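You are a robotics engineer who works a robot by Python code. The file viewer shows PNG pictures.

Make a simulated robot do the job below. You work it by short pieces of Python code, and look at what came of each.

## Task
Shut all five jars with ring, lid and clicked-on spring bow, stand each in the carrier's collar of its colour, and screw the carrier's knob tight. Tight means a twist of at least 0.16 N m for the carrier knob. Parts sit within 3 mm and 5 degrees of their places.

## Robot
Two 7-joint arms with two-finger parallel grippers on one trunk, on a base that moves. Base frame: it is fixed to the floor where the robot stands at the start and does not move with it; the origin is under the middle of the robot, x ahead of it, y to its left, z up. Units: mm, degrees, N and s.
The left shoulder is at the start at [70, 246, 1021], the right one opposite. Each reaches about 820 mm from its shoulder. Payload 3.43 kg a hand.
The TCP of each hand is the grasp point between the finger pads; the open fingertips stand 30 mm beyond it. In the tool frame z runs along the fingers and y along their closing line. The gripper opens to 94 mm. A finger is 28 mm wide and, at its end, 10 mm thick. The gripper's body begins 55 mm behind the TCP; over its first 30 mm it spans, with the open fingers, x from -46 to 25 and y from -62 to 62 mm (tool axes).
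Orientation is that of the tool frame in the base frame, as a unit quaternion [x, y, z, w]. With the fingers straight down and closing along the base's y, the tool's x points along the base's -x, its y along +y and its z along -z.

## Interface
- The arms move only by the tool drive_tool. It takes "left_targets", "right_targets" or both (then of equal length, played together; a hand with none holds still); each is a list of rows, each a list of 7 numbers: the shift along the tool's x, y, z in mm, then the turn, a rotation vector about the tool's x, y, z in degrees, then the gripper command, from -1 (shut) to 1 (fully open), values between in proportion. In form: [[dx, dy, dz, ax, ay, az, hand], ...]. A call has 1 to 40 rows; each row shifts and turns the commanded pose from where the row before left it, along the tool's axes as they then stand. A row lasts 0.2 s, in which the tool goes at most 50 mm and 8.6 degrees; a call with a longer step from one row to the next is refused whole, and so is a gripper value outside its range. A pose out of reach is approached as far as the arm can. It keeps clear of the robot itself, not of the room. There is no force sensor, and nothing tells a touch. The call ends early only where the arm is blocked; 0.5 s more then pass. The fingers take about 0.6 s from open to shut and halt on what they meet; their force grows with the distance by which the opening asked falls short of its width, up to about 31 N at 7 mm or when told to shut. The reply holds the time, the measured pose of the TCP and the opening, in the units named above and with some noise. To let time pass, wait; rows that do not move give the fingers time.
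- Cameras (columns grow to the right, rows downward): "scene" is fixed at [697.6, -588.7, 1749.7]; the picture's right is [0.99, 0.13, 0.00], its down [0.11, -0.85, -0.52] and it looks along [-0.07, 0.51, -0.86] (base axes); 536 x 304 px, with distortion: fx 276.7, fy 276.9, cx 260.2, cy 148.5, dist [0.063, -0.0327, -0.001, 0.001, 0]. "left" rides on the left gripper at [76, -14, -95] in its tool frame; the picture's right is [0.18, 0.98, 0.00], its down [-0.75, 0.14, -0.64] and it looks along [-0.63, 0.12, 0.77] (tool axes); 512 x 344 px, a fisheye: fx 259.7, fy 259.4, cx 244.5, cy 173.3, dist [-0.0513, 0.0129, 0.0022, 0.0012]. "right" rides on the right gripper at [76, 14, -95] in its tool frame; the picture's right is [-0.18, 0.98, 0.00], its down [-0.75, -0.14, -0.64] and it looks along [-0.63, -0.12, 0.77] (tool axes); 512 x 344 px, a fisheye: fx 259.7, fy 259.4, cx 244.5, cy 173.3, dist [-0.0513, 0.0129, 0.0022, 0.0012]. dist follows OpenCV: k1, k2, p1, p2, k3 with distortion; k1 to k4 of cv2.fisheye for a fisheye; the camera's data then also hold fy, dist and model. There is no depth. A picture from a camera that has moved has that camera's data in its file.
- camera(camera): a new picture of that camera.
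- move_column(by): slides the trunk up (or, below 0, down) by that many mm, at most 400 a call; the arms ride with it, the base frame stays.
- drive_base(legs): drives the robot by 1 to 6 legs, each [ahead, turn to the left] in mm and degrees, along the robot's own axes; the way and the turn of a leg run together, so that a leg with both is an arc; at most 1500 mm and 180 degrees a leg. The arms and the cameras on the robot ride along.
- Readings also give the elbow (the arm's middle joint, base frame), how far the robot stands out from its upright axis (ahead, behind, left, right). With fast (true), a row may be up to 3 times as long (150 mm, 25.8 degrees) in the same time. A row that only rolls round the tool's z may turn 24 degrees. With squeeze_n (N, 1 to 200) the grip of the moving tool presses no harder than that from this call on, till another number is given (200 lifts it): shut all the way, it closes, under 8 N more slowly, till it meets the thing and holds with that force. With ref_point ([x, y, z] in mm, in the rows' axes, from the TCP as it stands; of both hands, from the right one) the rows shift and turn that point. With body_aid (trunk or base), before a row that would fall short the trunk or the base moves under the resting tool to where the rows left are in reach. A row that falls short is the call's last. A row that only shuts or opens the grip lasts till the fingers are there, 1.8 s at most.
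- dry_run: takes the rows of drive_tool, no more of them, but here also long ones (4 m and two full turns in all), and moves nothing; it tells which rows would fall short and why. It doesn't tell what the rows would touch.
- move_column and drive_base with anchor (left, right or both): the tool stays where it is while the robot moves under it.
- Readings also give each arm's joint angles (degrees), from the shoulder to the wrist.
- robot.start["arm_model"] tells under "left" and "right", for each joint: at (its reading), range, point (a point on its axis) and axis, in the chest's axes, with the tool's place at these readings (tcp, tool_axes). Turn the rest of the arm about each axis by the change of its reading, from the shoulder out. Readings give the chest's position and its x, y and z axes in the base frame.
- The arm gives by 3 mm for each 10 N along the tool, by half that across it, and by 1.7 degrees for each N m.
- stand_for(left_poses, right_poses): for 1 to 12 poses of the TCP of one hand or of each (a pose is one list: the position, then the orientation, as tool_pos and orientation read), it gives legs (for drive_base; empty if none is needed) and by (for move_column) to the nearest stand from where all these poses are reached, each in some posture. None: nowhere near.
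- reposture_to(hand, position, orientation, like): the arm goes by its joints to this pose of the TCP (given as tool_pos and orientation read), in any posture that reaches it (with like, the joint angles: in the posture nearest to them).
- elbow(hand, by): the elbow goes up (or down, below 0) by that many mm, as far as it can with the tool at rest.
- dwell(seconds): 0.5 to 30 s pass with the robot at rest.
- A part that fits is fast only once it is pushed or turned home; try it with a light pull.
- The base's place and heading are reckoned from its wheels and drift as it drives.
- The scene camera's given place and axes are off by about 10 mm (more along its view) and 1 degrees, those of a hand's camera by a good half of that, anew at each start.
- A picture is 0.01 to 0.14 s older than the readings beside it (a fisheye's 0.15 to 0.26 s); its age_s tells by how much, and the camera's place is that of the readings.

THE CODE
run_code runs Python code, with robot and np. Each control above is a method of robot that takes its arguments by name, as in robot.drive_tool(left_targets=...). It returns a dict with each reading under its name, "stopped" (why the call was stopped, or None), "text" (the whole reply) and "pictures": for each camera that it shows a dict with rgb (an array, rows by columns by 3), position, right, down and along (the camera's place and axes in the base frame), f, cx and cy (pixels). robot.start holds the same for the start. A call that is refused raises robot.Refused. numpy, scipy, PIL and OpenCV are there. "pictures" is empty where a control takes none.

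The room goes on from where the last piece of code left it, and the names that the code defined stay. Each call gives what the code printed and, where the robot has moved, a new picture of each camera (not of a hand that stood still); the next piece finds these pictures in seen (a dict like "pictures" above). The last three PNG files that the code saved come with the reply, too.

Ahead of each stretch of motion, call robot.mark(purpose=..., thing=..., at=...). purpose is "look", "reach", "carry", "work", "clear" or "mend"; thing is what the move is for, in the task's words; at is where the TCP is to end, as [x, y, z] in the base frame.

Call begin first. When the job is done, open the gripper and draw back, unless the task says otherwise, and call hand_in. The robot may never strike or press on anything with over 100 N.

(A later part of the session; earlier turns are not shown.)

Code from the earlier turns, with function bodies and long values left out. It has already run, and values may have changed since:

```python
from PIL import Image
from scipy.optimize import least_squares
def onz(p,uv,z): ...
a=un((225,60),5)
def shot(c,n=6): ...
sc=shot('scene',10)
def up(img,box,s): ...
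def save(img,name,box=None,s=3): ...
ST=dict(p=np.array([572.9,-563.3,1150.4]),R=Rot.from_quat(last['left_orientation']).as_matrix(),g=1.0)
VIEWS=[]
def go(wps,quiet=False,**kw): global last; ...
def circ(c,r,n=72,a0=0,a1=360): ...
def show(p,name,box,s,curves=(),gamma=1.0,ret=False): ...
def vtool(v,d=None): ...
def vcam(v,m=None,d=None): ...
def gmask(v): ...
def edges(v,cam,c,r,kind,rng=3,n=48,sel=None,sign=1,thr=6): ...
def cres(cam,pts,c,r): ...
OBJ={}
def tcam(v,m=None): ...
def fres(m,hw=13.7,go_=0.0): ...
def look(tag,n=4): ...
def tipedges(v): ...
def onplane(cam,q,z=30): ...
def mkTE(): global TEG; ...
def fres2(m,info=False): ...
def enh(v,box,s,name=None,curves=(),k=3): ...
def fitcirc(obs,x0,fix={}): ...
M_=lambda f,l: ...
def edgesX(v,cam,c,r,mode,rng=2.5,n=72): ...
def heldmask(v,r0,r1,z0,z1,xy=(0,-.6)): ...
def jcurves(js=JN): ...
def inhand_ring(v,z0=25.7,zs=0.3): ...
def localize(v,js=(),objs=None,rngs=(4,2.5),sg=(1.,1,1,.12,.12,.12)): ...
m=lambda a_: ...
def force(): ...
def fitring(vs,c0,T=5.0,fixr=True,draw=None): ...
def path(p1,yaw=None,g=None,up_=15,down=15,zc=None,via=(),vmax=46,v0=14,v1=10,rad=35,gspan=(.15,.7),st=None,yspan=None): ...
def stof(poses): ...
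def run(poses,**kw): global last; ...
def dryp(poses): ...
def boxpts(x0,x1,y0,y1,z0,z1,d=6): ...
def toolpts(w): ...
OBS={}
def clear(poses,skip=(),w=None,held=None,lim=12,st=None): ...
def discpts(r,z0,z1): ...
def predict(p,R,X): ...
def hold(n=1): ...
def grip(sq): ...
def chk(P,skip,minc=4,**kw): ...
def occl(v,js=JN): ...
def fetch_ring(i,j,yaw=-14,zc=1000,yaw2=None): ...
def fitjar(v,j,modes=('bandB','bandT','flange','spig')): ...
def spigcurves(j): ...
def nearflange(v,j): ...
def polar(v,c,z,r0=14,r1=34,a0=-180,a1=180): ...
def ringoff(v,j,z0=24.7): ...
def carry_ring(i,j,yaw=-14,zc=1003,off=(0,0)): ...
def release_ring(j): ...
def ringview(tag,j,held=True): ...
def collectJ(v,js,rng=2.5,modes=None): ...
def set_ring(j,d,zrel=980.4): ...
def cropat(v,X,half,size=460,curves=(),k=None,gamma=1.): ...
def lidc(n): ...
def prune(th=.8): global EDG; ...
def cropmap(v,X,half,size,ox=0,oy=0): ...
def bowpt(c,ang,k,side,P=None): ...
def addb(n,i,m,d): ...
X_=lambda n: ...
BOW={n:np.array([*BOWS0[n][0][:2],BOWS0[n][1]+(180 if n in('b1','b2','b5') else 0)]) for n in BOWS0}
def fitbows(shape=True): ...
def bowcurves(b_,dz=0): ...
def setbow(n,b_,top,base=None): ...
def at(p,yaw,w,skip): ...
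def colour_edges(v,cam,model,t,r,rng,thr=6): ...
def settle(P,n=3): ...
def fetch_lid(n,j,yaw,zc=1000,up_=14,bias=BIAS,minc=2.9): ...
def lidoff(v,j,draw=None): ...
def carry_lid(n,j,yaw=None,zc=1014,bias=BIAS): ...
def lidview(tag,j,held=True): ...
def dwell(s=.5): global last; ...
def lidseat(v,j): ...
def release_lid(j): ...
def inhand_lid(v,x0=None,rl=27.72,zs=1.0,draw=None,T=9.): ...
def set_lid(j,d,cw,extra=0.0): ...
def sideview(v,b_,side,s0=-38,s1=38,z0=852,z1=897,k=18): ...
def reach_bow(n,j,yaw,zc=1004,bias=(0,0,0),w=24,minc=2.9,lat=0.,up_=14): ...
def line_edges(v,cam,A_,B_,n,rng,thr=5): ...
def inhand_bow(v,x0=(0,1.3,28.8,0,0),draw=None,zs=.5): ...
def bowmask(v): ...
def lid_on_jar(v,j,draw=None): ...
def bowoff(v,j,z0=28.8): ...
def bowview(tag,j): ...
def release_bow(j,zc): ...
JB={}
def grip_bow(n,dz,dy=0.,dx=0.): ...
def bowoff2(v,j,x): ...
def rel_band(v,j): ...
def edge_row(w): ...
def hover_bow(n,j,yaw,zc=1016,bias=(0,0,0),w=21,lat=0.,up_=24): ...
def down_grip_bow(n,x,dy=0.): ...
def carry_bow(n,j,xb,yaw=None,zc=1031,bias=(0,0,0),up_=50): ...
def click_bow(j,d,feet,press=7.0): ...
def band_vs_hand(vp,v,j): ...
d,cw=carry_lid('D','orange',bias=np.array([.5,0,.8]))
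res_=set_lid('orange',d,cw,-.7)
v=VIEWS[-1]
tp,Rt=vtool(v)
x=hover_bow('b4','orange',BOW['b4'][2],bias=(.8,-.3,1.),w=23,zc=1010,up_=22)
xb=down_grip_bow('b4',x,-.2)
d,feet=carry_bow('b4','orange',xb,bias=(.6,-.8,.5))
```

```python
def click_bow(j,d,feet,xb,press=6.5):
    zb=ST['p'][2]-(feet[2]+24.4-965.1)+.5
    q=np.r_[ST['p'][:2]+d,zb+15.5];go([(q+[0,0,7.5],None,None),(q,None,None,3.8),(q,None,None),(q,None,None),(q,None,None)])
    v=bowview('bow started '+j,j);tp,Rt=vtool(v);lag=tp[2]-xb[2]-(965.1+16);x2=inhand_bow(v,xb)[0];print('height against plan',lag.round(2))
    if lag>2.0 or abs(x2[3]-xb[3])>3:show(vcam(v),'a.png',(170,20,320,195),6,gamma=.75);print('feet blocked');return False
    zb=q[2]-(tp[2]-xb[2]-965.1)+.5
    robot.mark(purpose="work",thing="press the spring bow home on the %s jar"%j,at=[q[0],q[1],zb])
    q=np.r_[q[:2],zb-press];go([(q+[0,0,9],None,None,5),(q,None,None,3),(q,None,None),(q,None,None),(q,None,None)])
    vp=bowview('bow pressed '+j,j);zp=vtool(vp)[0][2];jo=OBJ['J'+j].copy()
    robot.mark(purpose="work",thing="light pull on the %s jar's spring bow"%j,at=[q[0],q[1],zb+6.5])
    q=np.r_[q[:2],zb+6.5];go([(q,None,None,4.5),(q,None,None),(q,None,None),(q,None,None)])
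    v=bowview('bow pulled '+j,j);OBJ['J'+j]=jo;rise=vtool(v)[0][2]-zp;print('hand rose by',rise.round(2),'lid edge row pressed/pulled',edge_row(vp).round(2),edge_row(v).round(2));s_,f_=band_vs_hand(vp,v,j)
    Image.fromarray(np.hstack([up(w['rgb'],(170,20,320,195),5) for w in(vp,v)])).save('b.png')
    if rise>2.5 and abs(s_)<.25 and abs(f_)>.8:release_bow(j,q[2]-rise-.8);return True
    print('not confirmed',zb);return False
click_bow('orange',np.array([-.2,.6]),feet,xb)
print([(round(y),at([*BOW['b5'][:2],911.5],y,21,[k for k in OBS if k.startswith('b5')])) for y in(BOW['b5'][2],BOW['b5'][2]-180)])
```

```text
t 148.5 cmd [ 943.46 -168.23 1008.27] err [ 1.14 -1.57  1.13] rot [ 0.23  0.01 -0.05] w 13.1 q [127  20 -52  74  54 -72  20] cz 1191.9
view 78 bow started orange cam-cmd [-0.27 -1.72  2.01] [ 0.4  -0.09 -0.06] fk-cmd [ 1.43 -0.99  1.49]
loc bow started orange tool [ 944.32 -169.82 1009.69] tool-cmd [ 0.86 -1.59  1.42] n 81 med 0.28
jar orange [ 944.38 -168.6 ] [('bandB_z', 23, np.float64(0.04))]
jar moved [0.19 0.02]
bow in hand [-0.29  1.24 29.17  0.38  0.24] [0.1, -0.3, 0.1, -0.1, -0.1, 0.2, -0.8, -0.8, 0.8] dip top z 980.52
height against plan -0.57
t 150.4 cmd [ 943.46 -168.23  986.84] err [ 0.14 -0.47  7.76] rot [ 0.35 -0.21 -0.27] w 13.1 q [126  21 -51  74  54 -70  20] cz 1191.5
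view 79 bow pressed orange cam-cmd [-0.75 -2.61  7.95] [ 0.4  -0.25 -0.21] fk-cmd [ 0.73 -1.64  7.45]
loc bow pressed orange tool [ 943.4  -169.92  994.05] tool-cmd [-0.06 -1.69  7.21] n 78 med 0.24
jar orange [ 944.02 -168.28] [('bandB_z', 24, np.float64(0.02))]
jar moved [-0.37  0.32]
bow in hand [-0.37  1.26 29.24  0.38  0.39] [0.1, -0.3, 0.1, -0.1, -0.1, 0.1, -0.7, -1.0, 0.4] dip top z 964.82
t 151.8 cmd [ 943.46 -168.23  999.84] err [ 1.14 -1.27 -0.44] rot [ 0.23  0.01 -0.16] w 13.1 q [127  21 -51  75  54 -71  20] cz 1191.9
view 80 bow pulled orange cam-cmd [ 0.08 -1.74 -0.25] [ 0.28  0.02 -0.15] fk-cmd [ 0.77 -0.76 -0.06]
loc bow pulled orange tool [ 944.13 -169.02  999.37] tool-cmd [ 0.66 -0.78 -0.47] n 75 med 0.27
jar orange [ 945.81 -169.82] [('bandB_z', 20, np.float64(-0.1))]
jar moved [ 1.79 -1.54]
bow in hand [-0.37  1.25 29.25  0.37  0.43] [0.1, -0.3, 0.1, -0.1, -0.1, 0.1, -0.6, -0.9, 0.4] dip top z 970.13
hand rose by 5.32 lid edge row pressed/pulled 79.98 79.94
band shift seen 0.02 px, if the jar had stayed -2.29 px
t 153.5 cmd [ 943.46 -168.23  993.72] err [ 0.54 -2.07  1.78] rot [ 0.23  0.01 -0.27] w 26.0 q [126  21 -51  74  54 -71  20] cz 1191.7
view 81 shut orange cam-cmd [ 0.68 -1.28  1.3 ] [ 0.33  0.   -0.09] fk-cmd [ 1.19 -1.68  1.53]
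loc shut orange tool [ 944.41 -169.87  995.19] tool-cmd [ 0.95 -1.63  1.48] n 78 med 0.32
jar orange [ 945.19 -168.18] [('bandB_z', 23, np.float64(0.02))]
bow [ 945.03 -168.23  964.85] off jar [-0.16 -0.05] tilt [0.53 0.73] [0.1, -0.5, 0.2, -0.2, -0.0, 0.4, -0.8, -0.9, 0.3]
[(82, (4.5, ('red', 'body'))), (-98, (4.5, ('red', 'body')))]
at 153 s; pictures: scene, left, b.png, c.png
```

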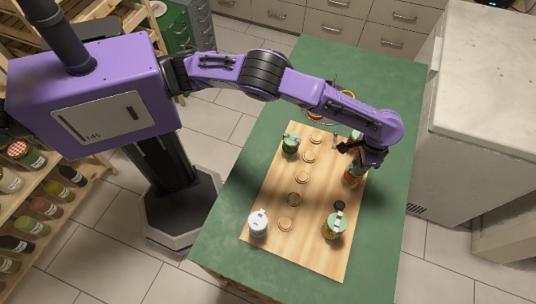

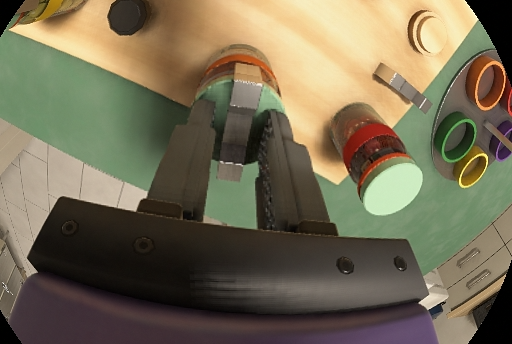

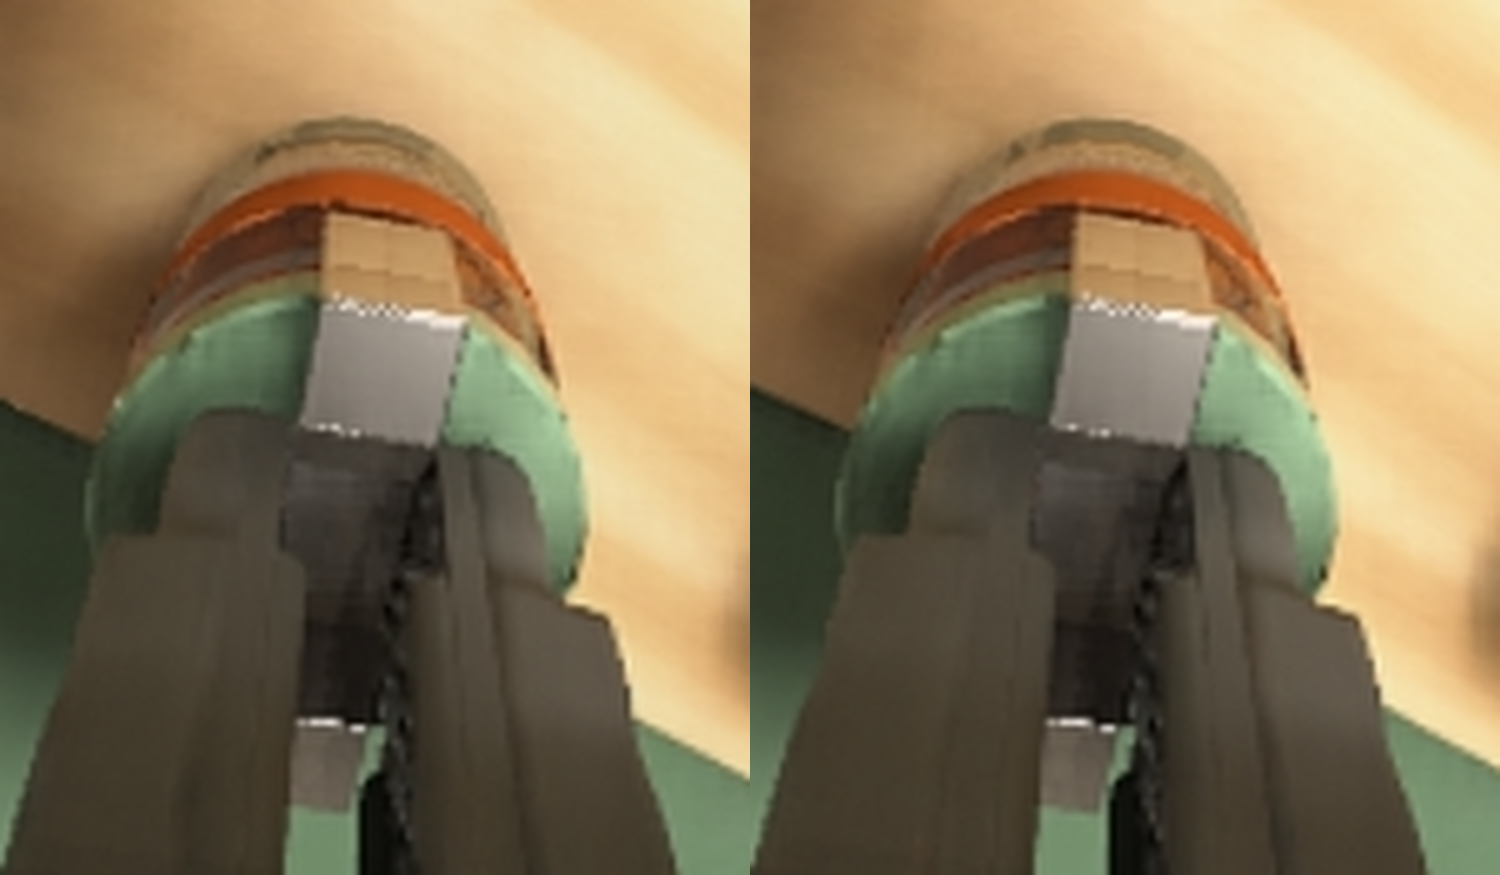

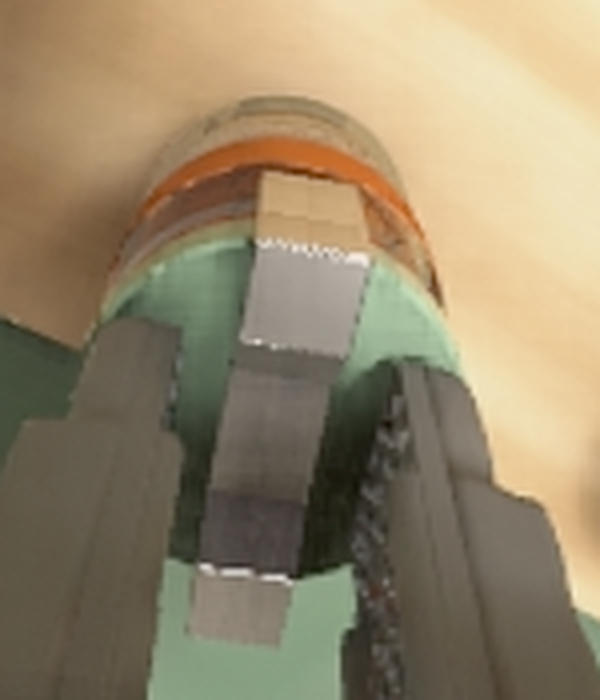

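```python
COL={}
csc=vcam(sc)
for n,q in dict(red=a(428,170),orange=a(458,253),green=a(572,262),yellow=a(606,184),purple=a(514,131)).items():COL[n]=onz(csc,q,873)[0,:2]
print(COL)
cc=np.mean(list(COL.values()),0)
def colc(z=873,ro=35,ri=30.5):return [np.vstack([circ([*COL[n],z],r,40) for n in COL]) for r in(ro,ri)]
ims=[cropat(VIEWS[i],[*cc,880],135,760,colc(),gamma=.85) for i in(66,26,77,29)]
Image.fromarray(np.vstack([np.hstack(ims[:2]),np.hstack(ims[2:])])).save('a.png')
```

```text
{'red': array([799.35, 206.15]), 'orange': array([826.3 , 121.01]), 'green': array([916.03, 122.32]), 'yellow': array([944.75, 207.4 ]), 'purple': array([869.73, 258.01])}
at 153 s; pictures: a.png
```

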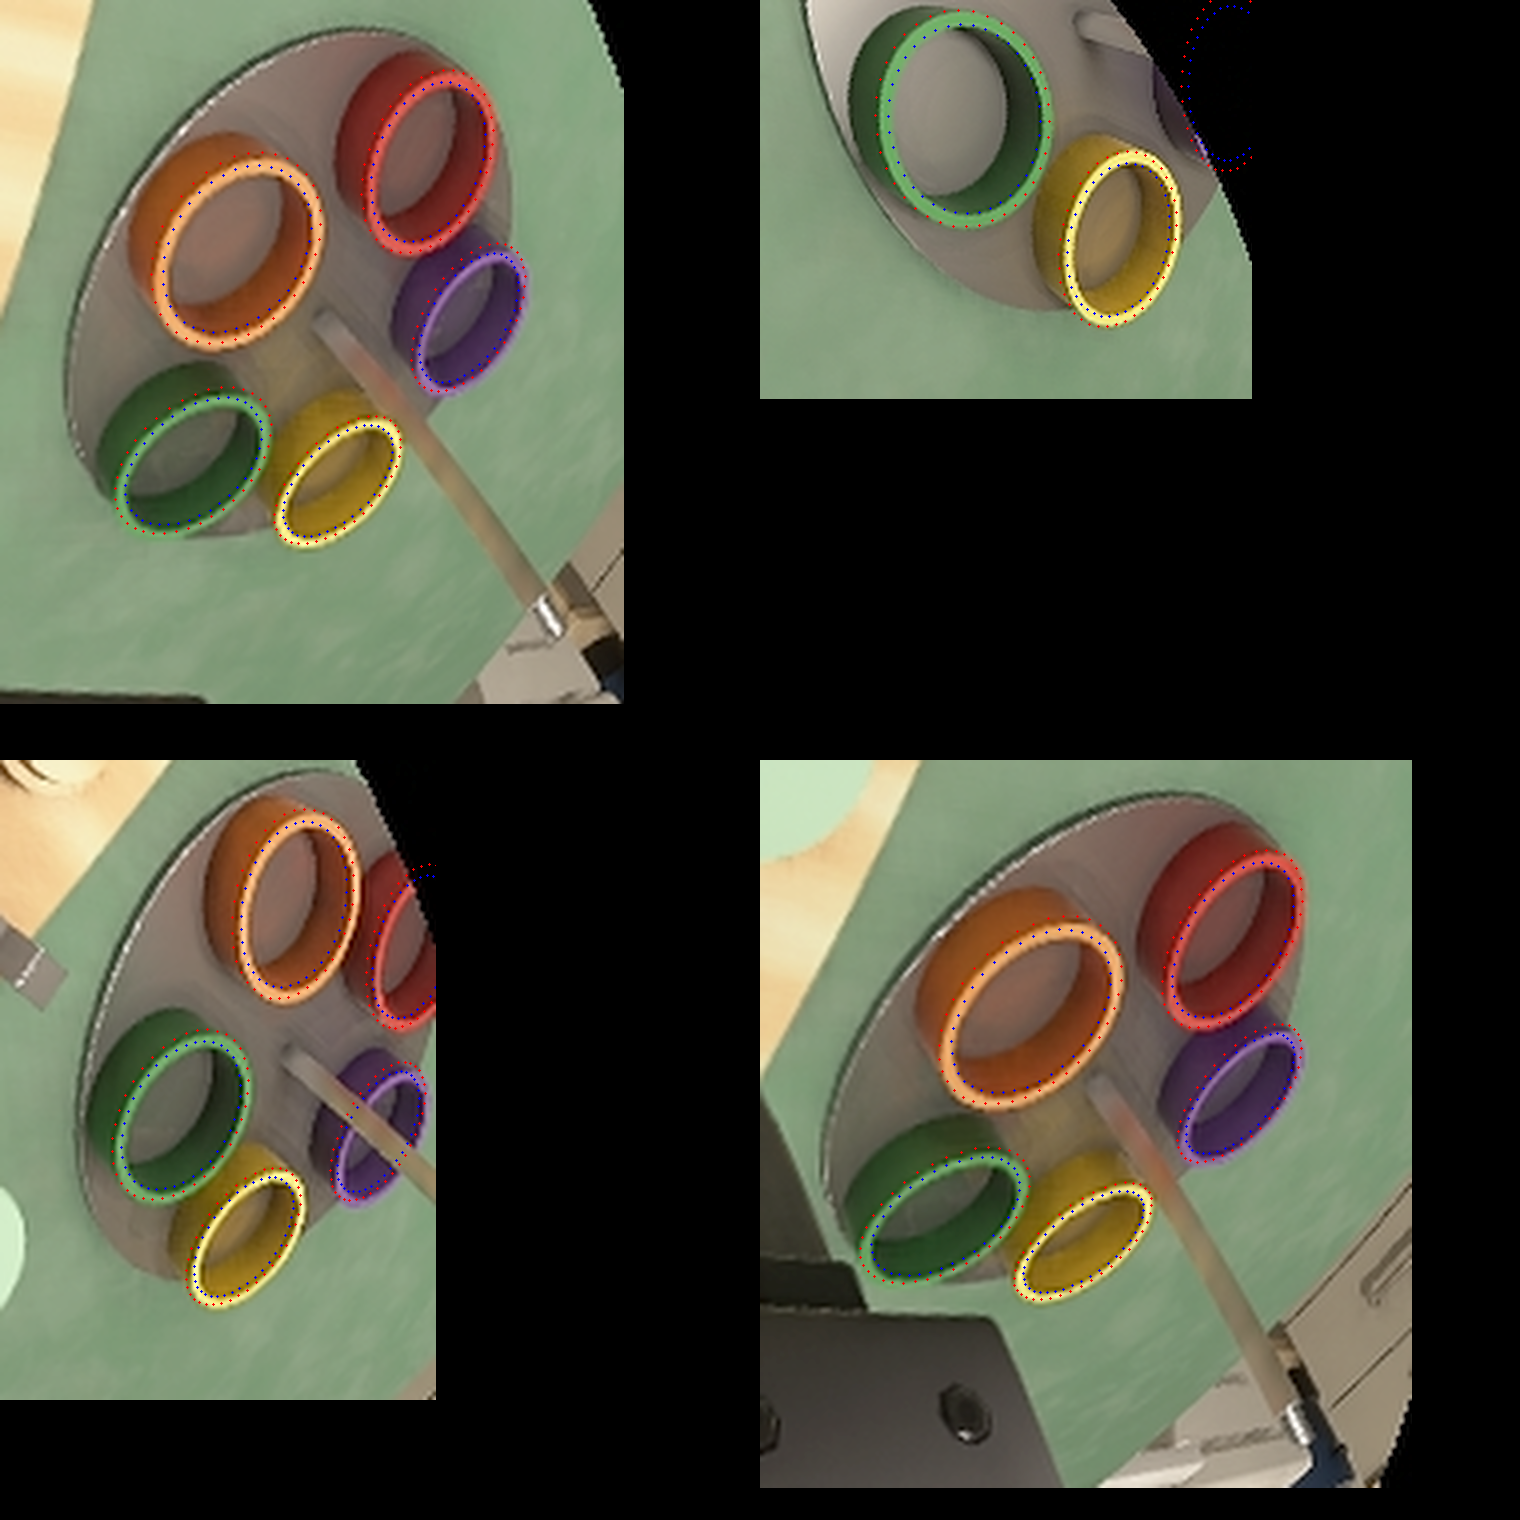

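```python
CP=dict(z=873.,ro=35.,ri=30.5,zf=853.)
def bright_edges(v,cam,c_,r,sign,rng,n=48,sel=None):
    if 'F' not in v:v['F']={}
    if 'br' not in v['F']:v['F']['br']=v['rgb'].astype(float).max(2)
    if 'gm' not in v:v['gm']=gmask(v)
    return edges(v,cam,c_,r,'br',rng,n,sel,sign,thr=8)
def fitcarrier(vs,names=None,shape=True,rngs=(1.8,1.2)):
    names=names or list(COL)
    for rng in rngs:
        E=[]
        for v in vs:
            cam=vcam(v)
            for n in names:
                c_=np.r_[COL[n],CP['z']]
                if n in v.get('cskip',()):continue
                for k,sg,sel in(('ro',1,'near'),('ri',-1,'far'),('ri',-1,'near'),('ro',1,'far')):
                    q=bright_edges(v,cam,c_,CP[k],sg,rng,sel=sel)
                    if len(q)>=5:E.append((cam,names.index(n),k,q))
        def fr(x):
            P=dict(z=x[0],ro=x[1],ri=x[2]) if shape else CP
            return np.concatenate([cres(cam,q,np.r_[x[3+2*i:5+2*i],P['z']],P[k]) for cam,i,k,q in E]+[(x[3:]-np.concatenate([COL[n] for n in names]))*.02])
        g=least_squares(fr,np.r_[CP['z'],CP['ro'],CP['ri'],np.concatenate([COL[n] for n in names])],loss='soft_l1',f_scale=.4)
        if shape:CP.update(z=g.x[0],ro=g.x[1],ri=g.x[2])
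        for i,n in enumerate(names):COL[n]=g.x[3+2*i:5+2*i]
    print({k:round(float(x),2) for k,x in CP.items()},{n:COL[n].round(1).tolist() for n in COL},len(g.fun),np.median(np.abs(g.fun)).round(2))
for i in(75,77,81,72):VIEWS[i]['cskip']={'purple'}
fitcarrier([VIEWS[i] for i in(24,26,27,28,29,31,32,36,66,67,70,72,75,77,81)])
cc=np.mean(list(COL.values()),0);print(cc,{n:(np.linalg.norm(COL[n]-cc).round(1),np.degrees(np.arctan2(*(COL[n]-cc)[::-1])).round(1)) for n in COL})
c0_=np.array([870.9,183.]) 
def rodc(c_,zs):return [circ([*c_,z],5,16) for z in zs]
ims=[cropat(VIEWS[66],[*cc,1005],32,500,rodc(cc,(1000,1015)),gamma=.85),cropat(VIEWS[29],[*cc,1005],32,500,rodc(cc,(1000,1015)),gamma=.85),cropat(VIEWS[75],[*COL['green'],865],50,500,[circ([*COL['green'],853],CP['ro']),circ([*COL['green'],853],CP['ri'])],gamma=.85)]
im2=[cropat(VIEWS[i],[903,-273,885],32,500,gamma=.5) for i in(56,13,75)]
Image.fromarray(np.vstack([np.hstack(ims),np.hstack(im2)])).save('a.png')
```

```text
{'z': 875.92, 'ro': 34.54, 'ri': 29.8, 'zf': 853.0} {'red': [798.6, 205.4], 'orange': [826.7, 120.5], 'green': [916.0, 120.6], 'yellow': [943.1, 205.7], 'purple': [870.6, 258.3]} 4217 0.18
[871.03 182.12] {'red': (np.float64(76.1), np.float64(162.1)), 'orange': (np.float64(75.9), np.float64(-125.7)), 'green': (np.float64(76.2), np.float64(-53.8)), 'yellow': (np.float64(75.9), np.float64(18.1)), 'purple': (np.float64(76.2), np.float64(90.3))}
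at 153 s; pictures: a.png
```

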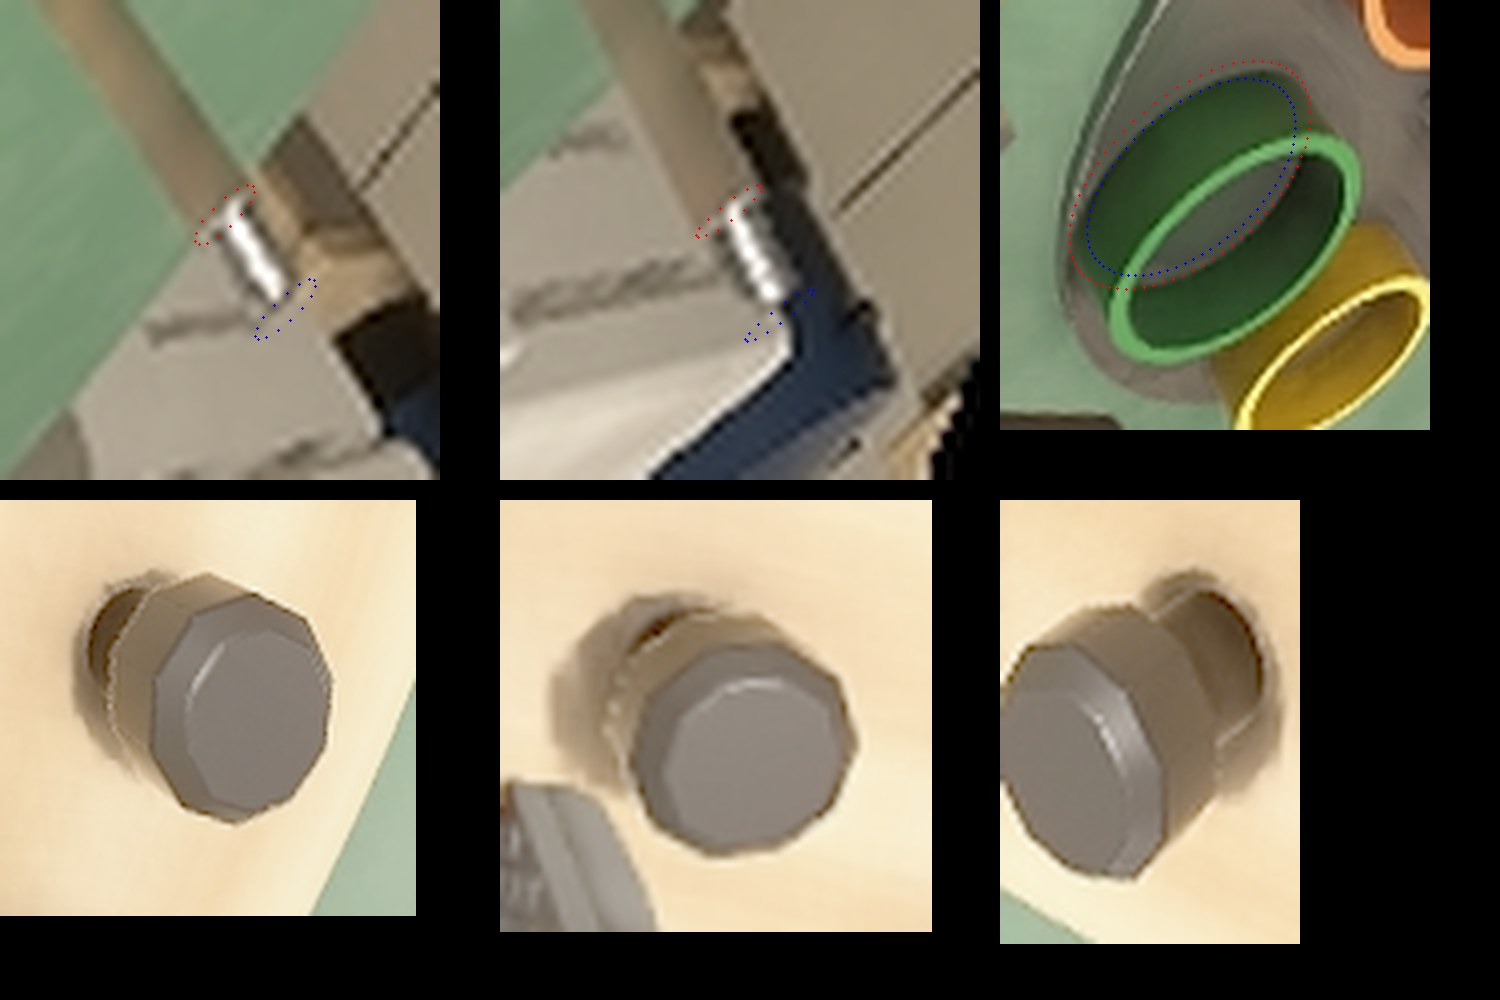

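```python
CP['zf']=855.7;OBS['rod']=(*cc,5,1013.5)
for n in COL:OBS['col'+n]=(*COL[n],34.6,876)
keep=dict(OBS)
for j in COL:
    for k in COL:
        if k!=j:OBS['in'+k]=(*COL[k],29.5,960);OBS['inb'+k]=(*COL[k],32,970)
    print(j,[(y,at([*COL[j],941],y,68,[])[0]) for y in range(-135,136,15)])
    OBS.clear();OBS.update(keep)
print(JB)
```

```text
red [(-135, 4.2), (-120, 7.6), (-105, 9.3), (-90, 5.9), (-75, -2.4), (-60, 1.9), (-45, 1.3), (-30, 2.6), (-15, 8.3), (0, 1.1), (15, 2.4), (30, 0.1), (45, 0.9), (60, 7.6), (75, 9.1), (90, 5.6), (105, 1.7), (120, 1.9), (135, 1.3)]
orange [(-135, 4.2), (-120, 6.0), (-105, 0.6), (-90, 2.3), (-75, 0.6), (-60, 4.5), (-45, 7.9), (-30, 8.5), (-15, 4.0), (0, -3.3), (15, 2.4), (30, 0.9), (45, 4.2), (60, 6.0), (75, 0.6), (90, 2.3), (105, -1.4), (120, 2.4), (135, 8.0)]
green [(-135, 8.4), (-120, 4.7), (-105, 0.6), (-90, 2.3), (-75, 0.6), (-60, 5.9), (-45, 4.4), (-30, 0.7), (-15, 2.4), (0, 0.9), (15, 4.4), (30, 9.0), (45, 8.5), (60, 3.1), (75, -1.8), (90, 2.3), (105, 0.6), (120, 5.9), (135, 4.4)]
yellow [(-135, 1.5), (-120, 2.2), (-105, -2.5), (-90, 5.6), (-75, 9.1), (-60, 7.6), (-45, 4.4), (-30, 0.7), (-15, 2.4), (0, 0.9), (15, 6.5), (30, 3.0), (45, 1.5), (60, 2.2), (75, 1.9), (90, 5.2), (105, 8.8), (120, 7.4), (135, 0.8)]
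purple [(-135, 1.5), (-120, 2.2), (-105, 1.9), (-90, 10.4), (-75, 1.7), (-60, 1.9), (-45, 1.3), (-30, -1.0), (-15, 6.5), (0, 9.2), (15, 6.8), (30, 3.0), (45, 1.5), (60, 2.2), (75, 1.9), (90, 6.5), (105, 1.7), (120, 1.9), (135, 1.3)]
{'purple': array([ 654.59, -372.76, -109.82]), 'yellow': array([ 878.84, -350.83, -105.54]), 'green': array([731.5 , -82.73, -21.85]), 'orange': array([ 945.03, -168.23,    5.43])}
at 153 s; pictures: none, as the robot has not moved
```

```python
x=hover_bow('b5','red',BOW['b5'][2],bias=(1.,-.5,1.),w=21,zc=1018,up_=24)
```

```text
rows 14 clear {('orange', 'finger'): (10.5, [943.0, -167.0, 1003.0]), ('Borange', 'finger'): (5.0, [943.0, -167.0, 1003.0]), ('red', 'finger'): (6.8, [897.0, -11.0, 930.0])} every row is in reach
t 156.9 cmd [896.58 -11.41 925.  ] yaw 81.7 err [ 0.72 -2.29  2.2 ] [ 0.25  0.06 -0.32] w 21.2 q [124  28 -62  92  68 -59  61] chest [177.0, -102.0, 1191.6] fk [ 1.24 -2.09  1.75]
view 82 b5 hover cam-cmd [-1.51 -1.58  1.96] [ 0.33  0.2  -0.2 ] fk-cmd [ 1.24 -2.09  1.75]
loc b5 hover tool [897.43 -11.8  927.27] tool-cmd [ 0.85 -0.4   2.27] n 104 med 0.38
bow dip top in tool, by the map [ 0.65  0.9  44.2 ]
by the picture [ 2.24  0.39 42.61  0.99  0.11] [0.5, 0.4, -0.4, 0.1, -0.2, 0.5, -0.5, -0.6, 0.4]
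at 157 s; pictures: scene, left, a.png
```

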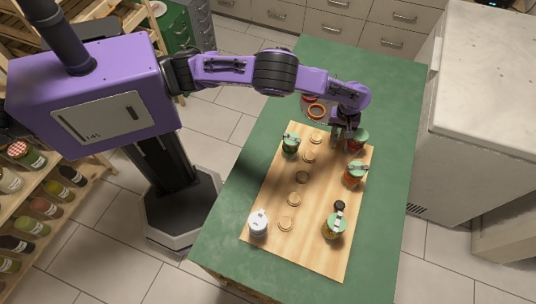

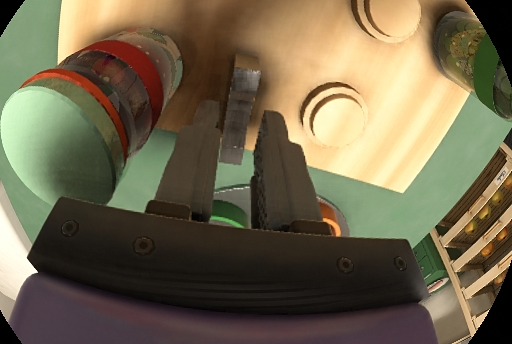

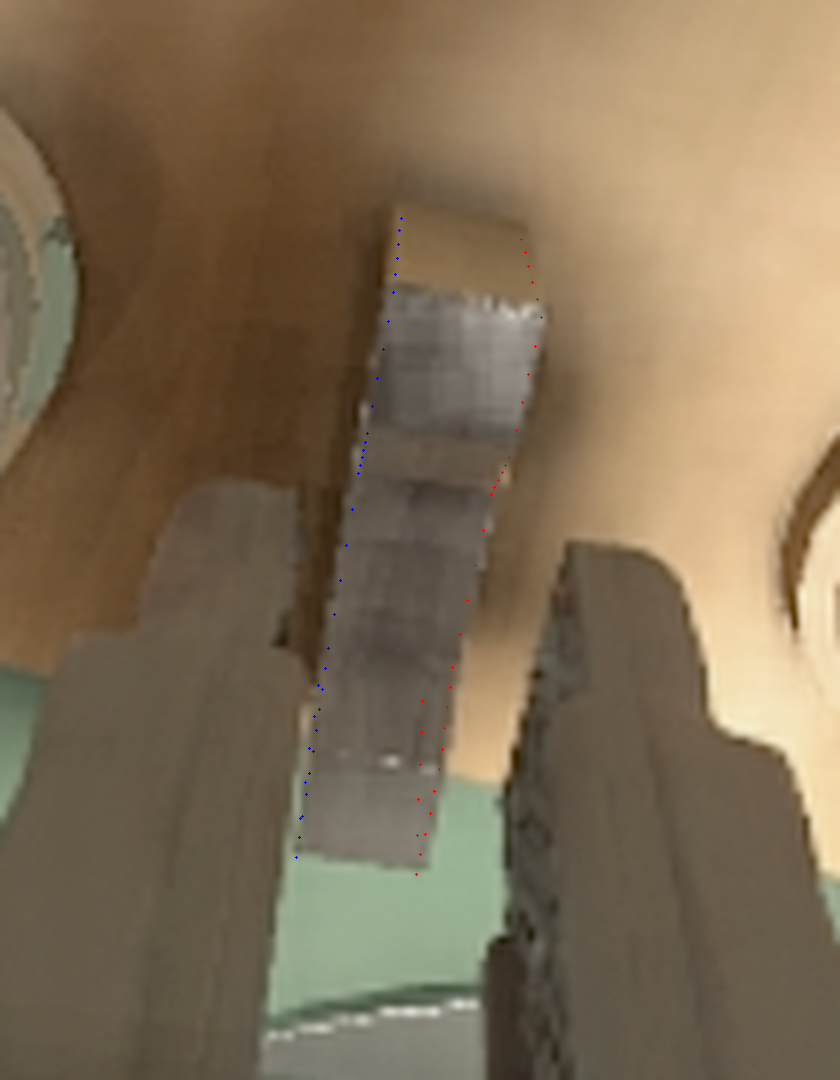

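```python
x=np.array([2.2,.4,42.9,0,0]);xb=down_grip_bow('b5',x,-.6)
assert 27.0<xb[2]<29.9
d,feet=carry_bow('b5','red',xb,bias=(.8,-.4,.6))
```

```text
t 158.0 cmd [896.92 -13.23 910.5 ] err [-0.42 -0.47  1.3 ] rot [ 0.26  0.22 -0.4 ] w 21.2 q [122  29 -60  91  68 -57  61] cz 1191.6
t 158.5 cmd [896.92 -13.23 910.5 ] yaw 81.7 err [-0.22 -0.57  1.  ] [ 0.26  0.22 -0.4 ] w 12.9 q [122  29 -60  91  68 -57  61] chest [177.1, -101.9, 1191.6] fk [ 1.41 -1.17  1.4 ]
view 83 b5 gripped cam-cmd [-0.2  -1.39  1.65] [ 0.25  0.23 -0.2 ] fk-cmd [ 1.41 -1.17  1.4 ]
in hand [ 1.11  1.   28.03  0.4   0.13] [0.1, 0.0, 0.0, -0.0, -0.1, 0.7, -0.7, -0.5, 0.7]
rows 7 clear {('red', 'finger'): (10.0, [897.0, -13.0, 920.0]), ('red', 'held'): (3.4, [962.0, -36.0, 1018.0])} every row is in reach
t 160.6 cmd [ 961.7  -35.8 1018.4] yaw 81.7 err [ 0.5 -2.   1.2] [ 0.26  0.22 -0.4 ] w 12.9 q [127  29 -67  73  64 -78  81] chest [176.4, -101.7, 1190.8] fk [ 0.88 -1.79  1.32]
view 84 bow over red cam-cmd [ 0.52 -0.77  0.87] [ 0.34  0.12 -0.14] fk-cmd [ 0.88 -1.79  1.32]
loc bow over red tool [ 962.52  -35.48 1020.35] tool-cmd [0.82 0.32 1.95] n 117 med 0.41
jar red [961.09 -36.59] [('bandB_z', 24, np.float64(0.01))]
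in hand now (array([ 2.37,  0.82, 26.04,  1.14,  0.13]), [0.0, 0.8, -0.2, 0.3, -0.3, 0.4, -0.8, -0.2, 0.1])
lid [960.9  -37.59 961.73] off jar [-0.19 -1.  ] 25 0.49
feet centre [961.27 -36.26 967.92] correction [-0.28 -0.83] in tool [0.86 0.16 0.  ]
at 161 s; pictures: scene, left, a.png
```

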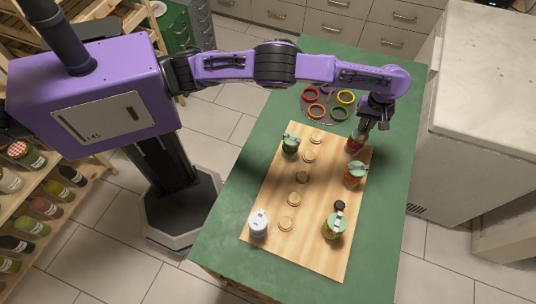

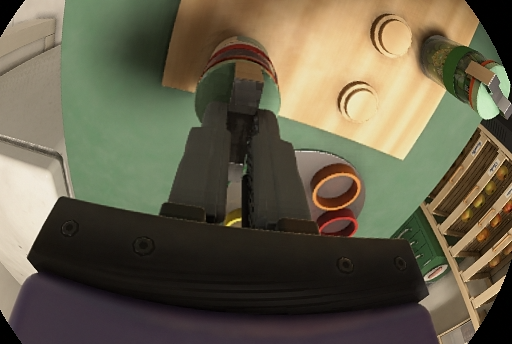

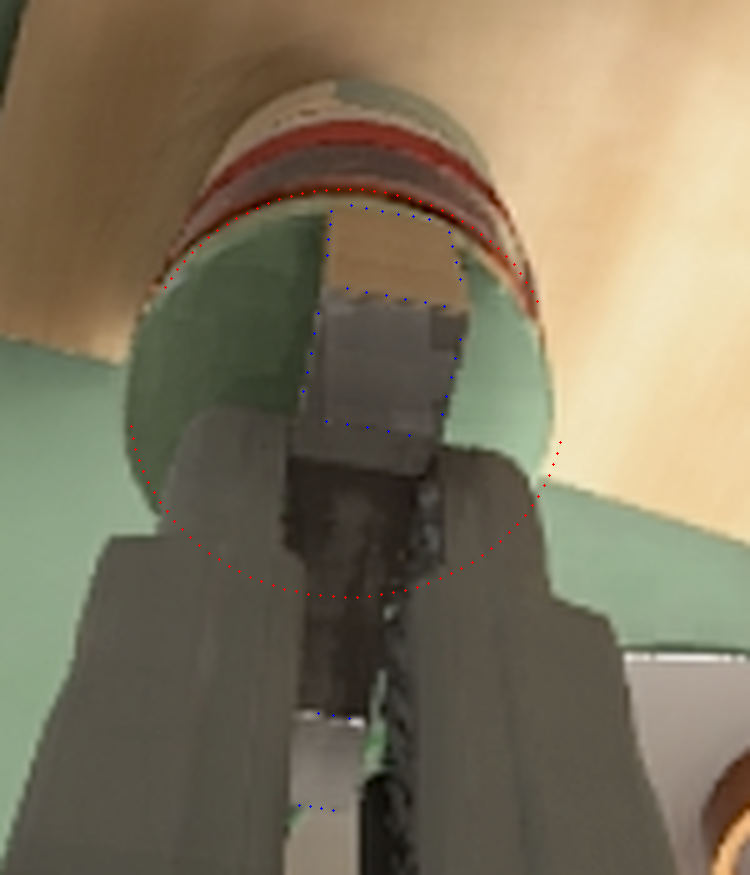

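```python
click_bow('red',np.array([.3,-.35]),feet,xb)
```

```text
t 161.9 cmd [ 962.    -36.15 1007.18] err [ 1.2  -1.55  2.22] rot [ 0.25  0.06 -0.4 ] w 12.9 q [126  30 -66  73  64 -77  80] cz 1190.8
view 85 bow started red cam-cmd [ 0.23 -0.8   2.02] [ 0.29  0.13 -0.16] fk-cmd [ 1.15 -1.19  2.4 ]
loc bow started red tool [ 963.48  -36.22 1009.63] tool-cmd [ 1.48 -0.07  2.45] n 119 med 0.48
jar red [961.01 -36.78] [('bandB_z', 23, np.float64(-0.0))]
jar moved [-0.08 -0.19]
bow in hand [ 1.14  0.96 27.98 -0.25 -0.13] [0.1, 0.6, -0.2, 0.4, -0.2, 0.5, -1.2, -0.4, 0.8] dip top z 981.64
height against plan 0.5
t 163.8 cmd [962.   -36.15 984.68] err [-1.3  -0.95 12.22] rot [-0.11 -0.4  -0.16] w 13.1 q [125  30 -64  73  64 -75  79] cz 1190.4
view 86 bow pressed red cam-cmd [-1.22 -0.41 11.57] [ 0.05 -0.29 -0.2 ] fk-cmd [-0.96 -0.31 11.49]
loc bow pressed red tool [961.42 -34.19 996.46] tool-cmd [-0.58  1.96 11.78] n 112 med 0.43
jar red [960.22 -38.06] [('bandB_z', 24, np.float64(-0.01))]
jar moved [-0.79 -1.28]
bow in hand [ 6.2   0.8  17.94  1.2   0.14] [-0.0, None, None, -0.3, -0.0, 0.1, -0.4, -0.2, -0.5] dip top z 978.51
t 165.4 cmd [962.   -36.15 997.68] err [-0.1  -0.15  2.22] rot [ 0.41  0.05 -0.16] w 13.1 q [125  30 -65  73  64 -75  80] cz 1191.4
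view 87 bow pulled red cam-cmd [ 0.98 -0.26  2.04] [ 0.38  0.16 -0.24] fk-cmd [ 0.46 -0.5   3.27]
loc bow pulled red tool [962.66 -34.55 999.39] tool-cmd [0.66 1.6  1.71] n 112 med 0.43
jar red [960.74 -40.16] [('bandB_z', 24, np.float64(-0.0))]
jar moved [ 0.53 -2.1 ]
bow in hand [ 5.06  0.83 19.53  4.47  0.03] [0.0, None, None, -0.5, None, 0.2, -0.5, -0.3, 0.0] dip top z 979.82
hand rose by 2.92 lid edge row pressed/pulled 101.5 101.59
band shift seen 0.20 px, if the jar had stayed -1.05 px
t 166.8 cmd [962.   -36.15 993.96] err [ 0.7  -1.05  2.24] rot [ 0.32 -0.02 -0.32] w 26.1 q [125  30 -64  73  64 -75  80] cz 1191.4
view 88 shut red cam-cmd [ 0.07 -1.09  2.22] [ 0.42  0.06 -0.18] fk-cmd [ 0.53 -0.4   3.74]
loc shut red tool [962.77 -35.21 996.22] tool-cmd [0.77 0.94 2.26] n 110 med 0.41
jar red [961.   -39.84] [('bandB_z', 24, np.float64(0.02))]
bow [961.51 -39.82 973.94] off jar [0.51 0.02] tilt [-1.2  -0.33] [0.0, None, None, 0.3, -0.6, 0.2, -0.9, -0.3, 0.4]
at 167 s; pictures: scene, left, b.png, c.png
```

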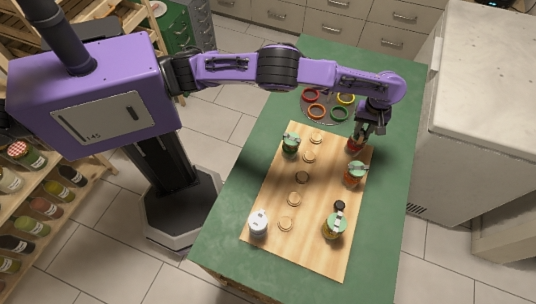

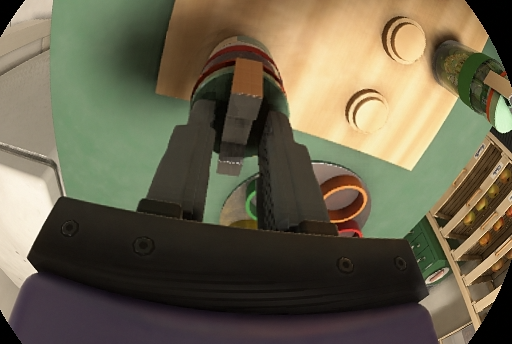

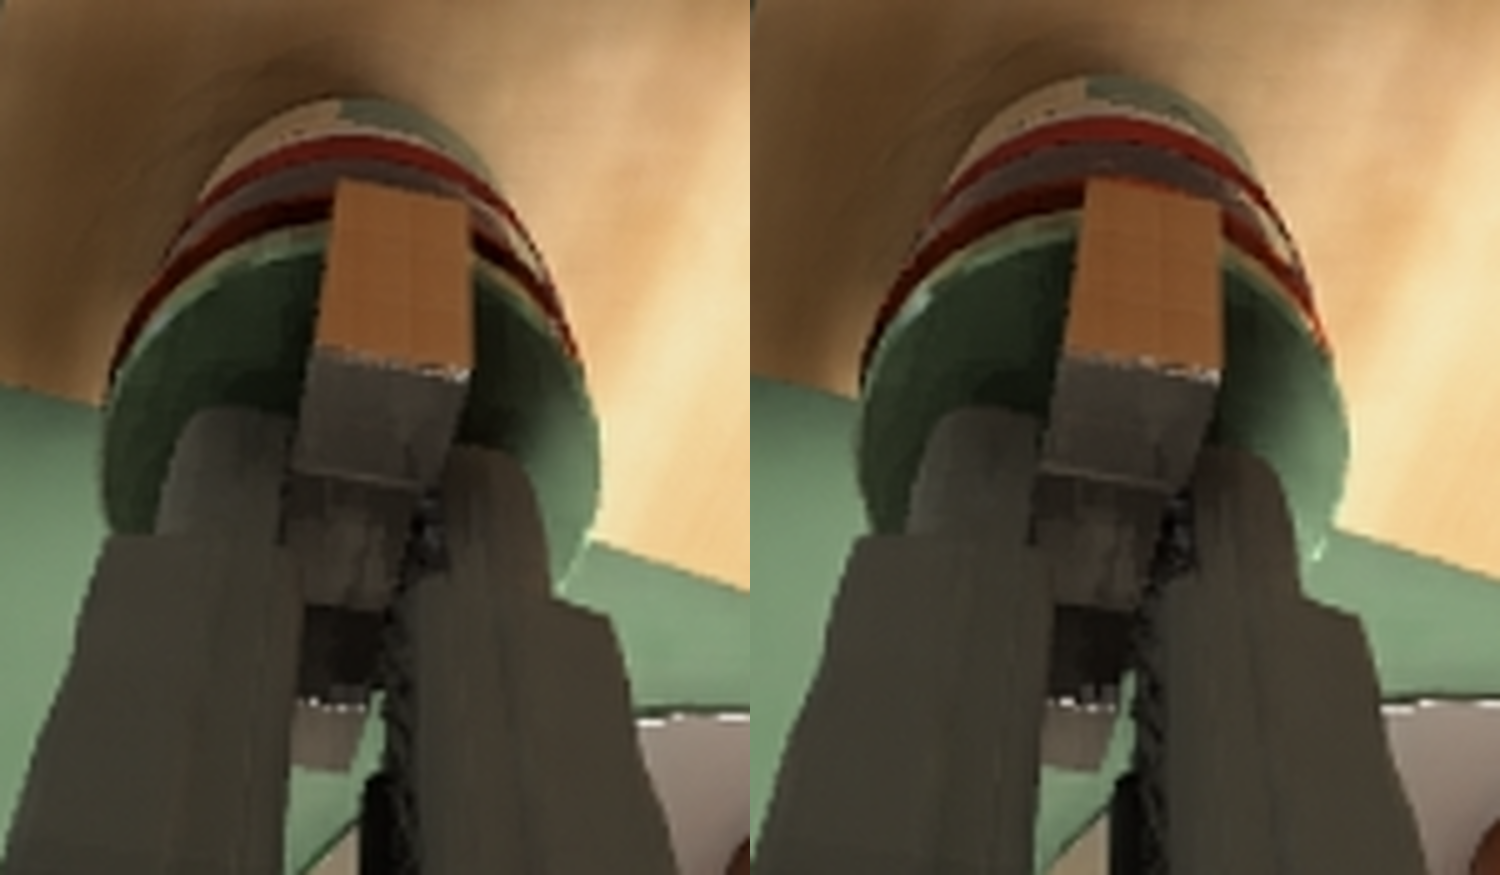

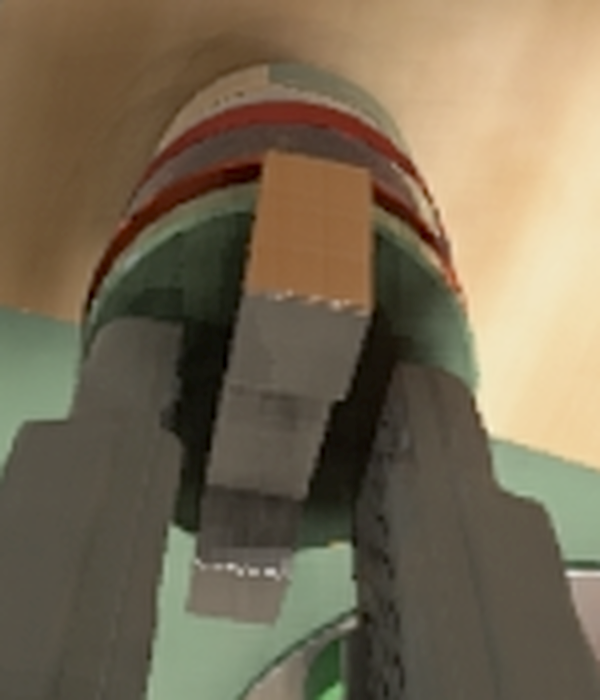

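```python
v=VIEWS[88];p=shot('left',12);v['rgb']=p['rgb'];v.pop('F',None)
ims=[show(vcam(VIEWS[i]),None,(175,25,305,190),6,gamma=.6,ret=True) for i in(85,88)]
Image.fromarray(np.hstack(ims)).save('a.png')
s2=shot('scene',8);save(s2['rgb'],'b.png',(330,115,385,165),16)
```

```text
at 167 s; pictures: a.png, b.png
```

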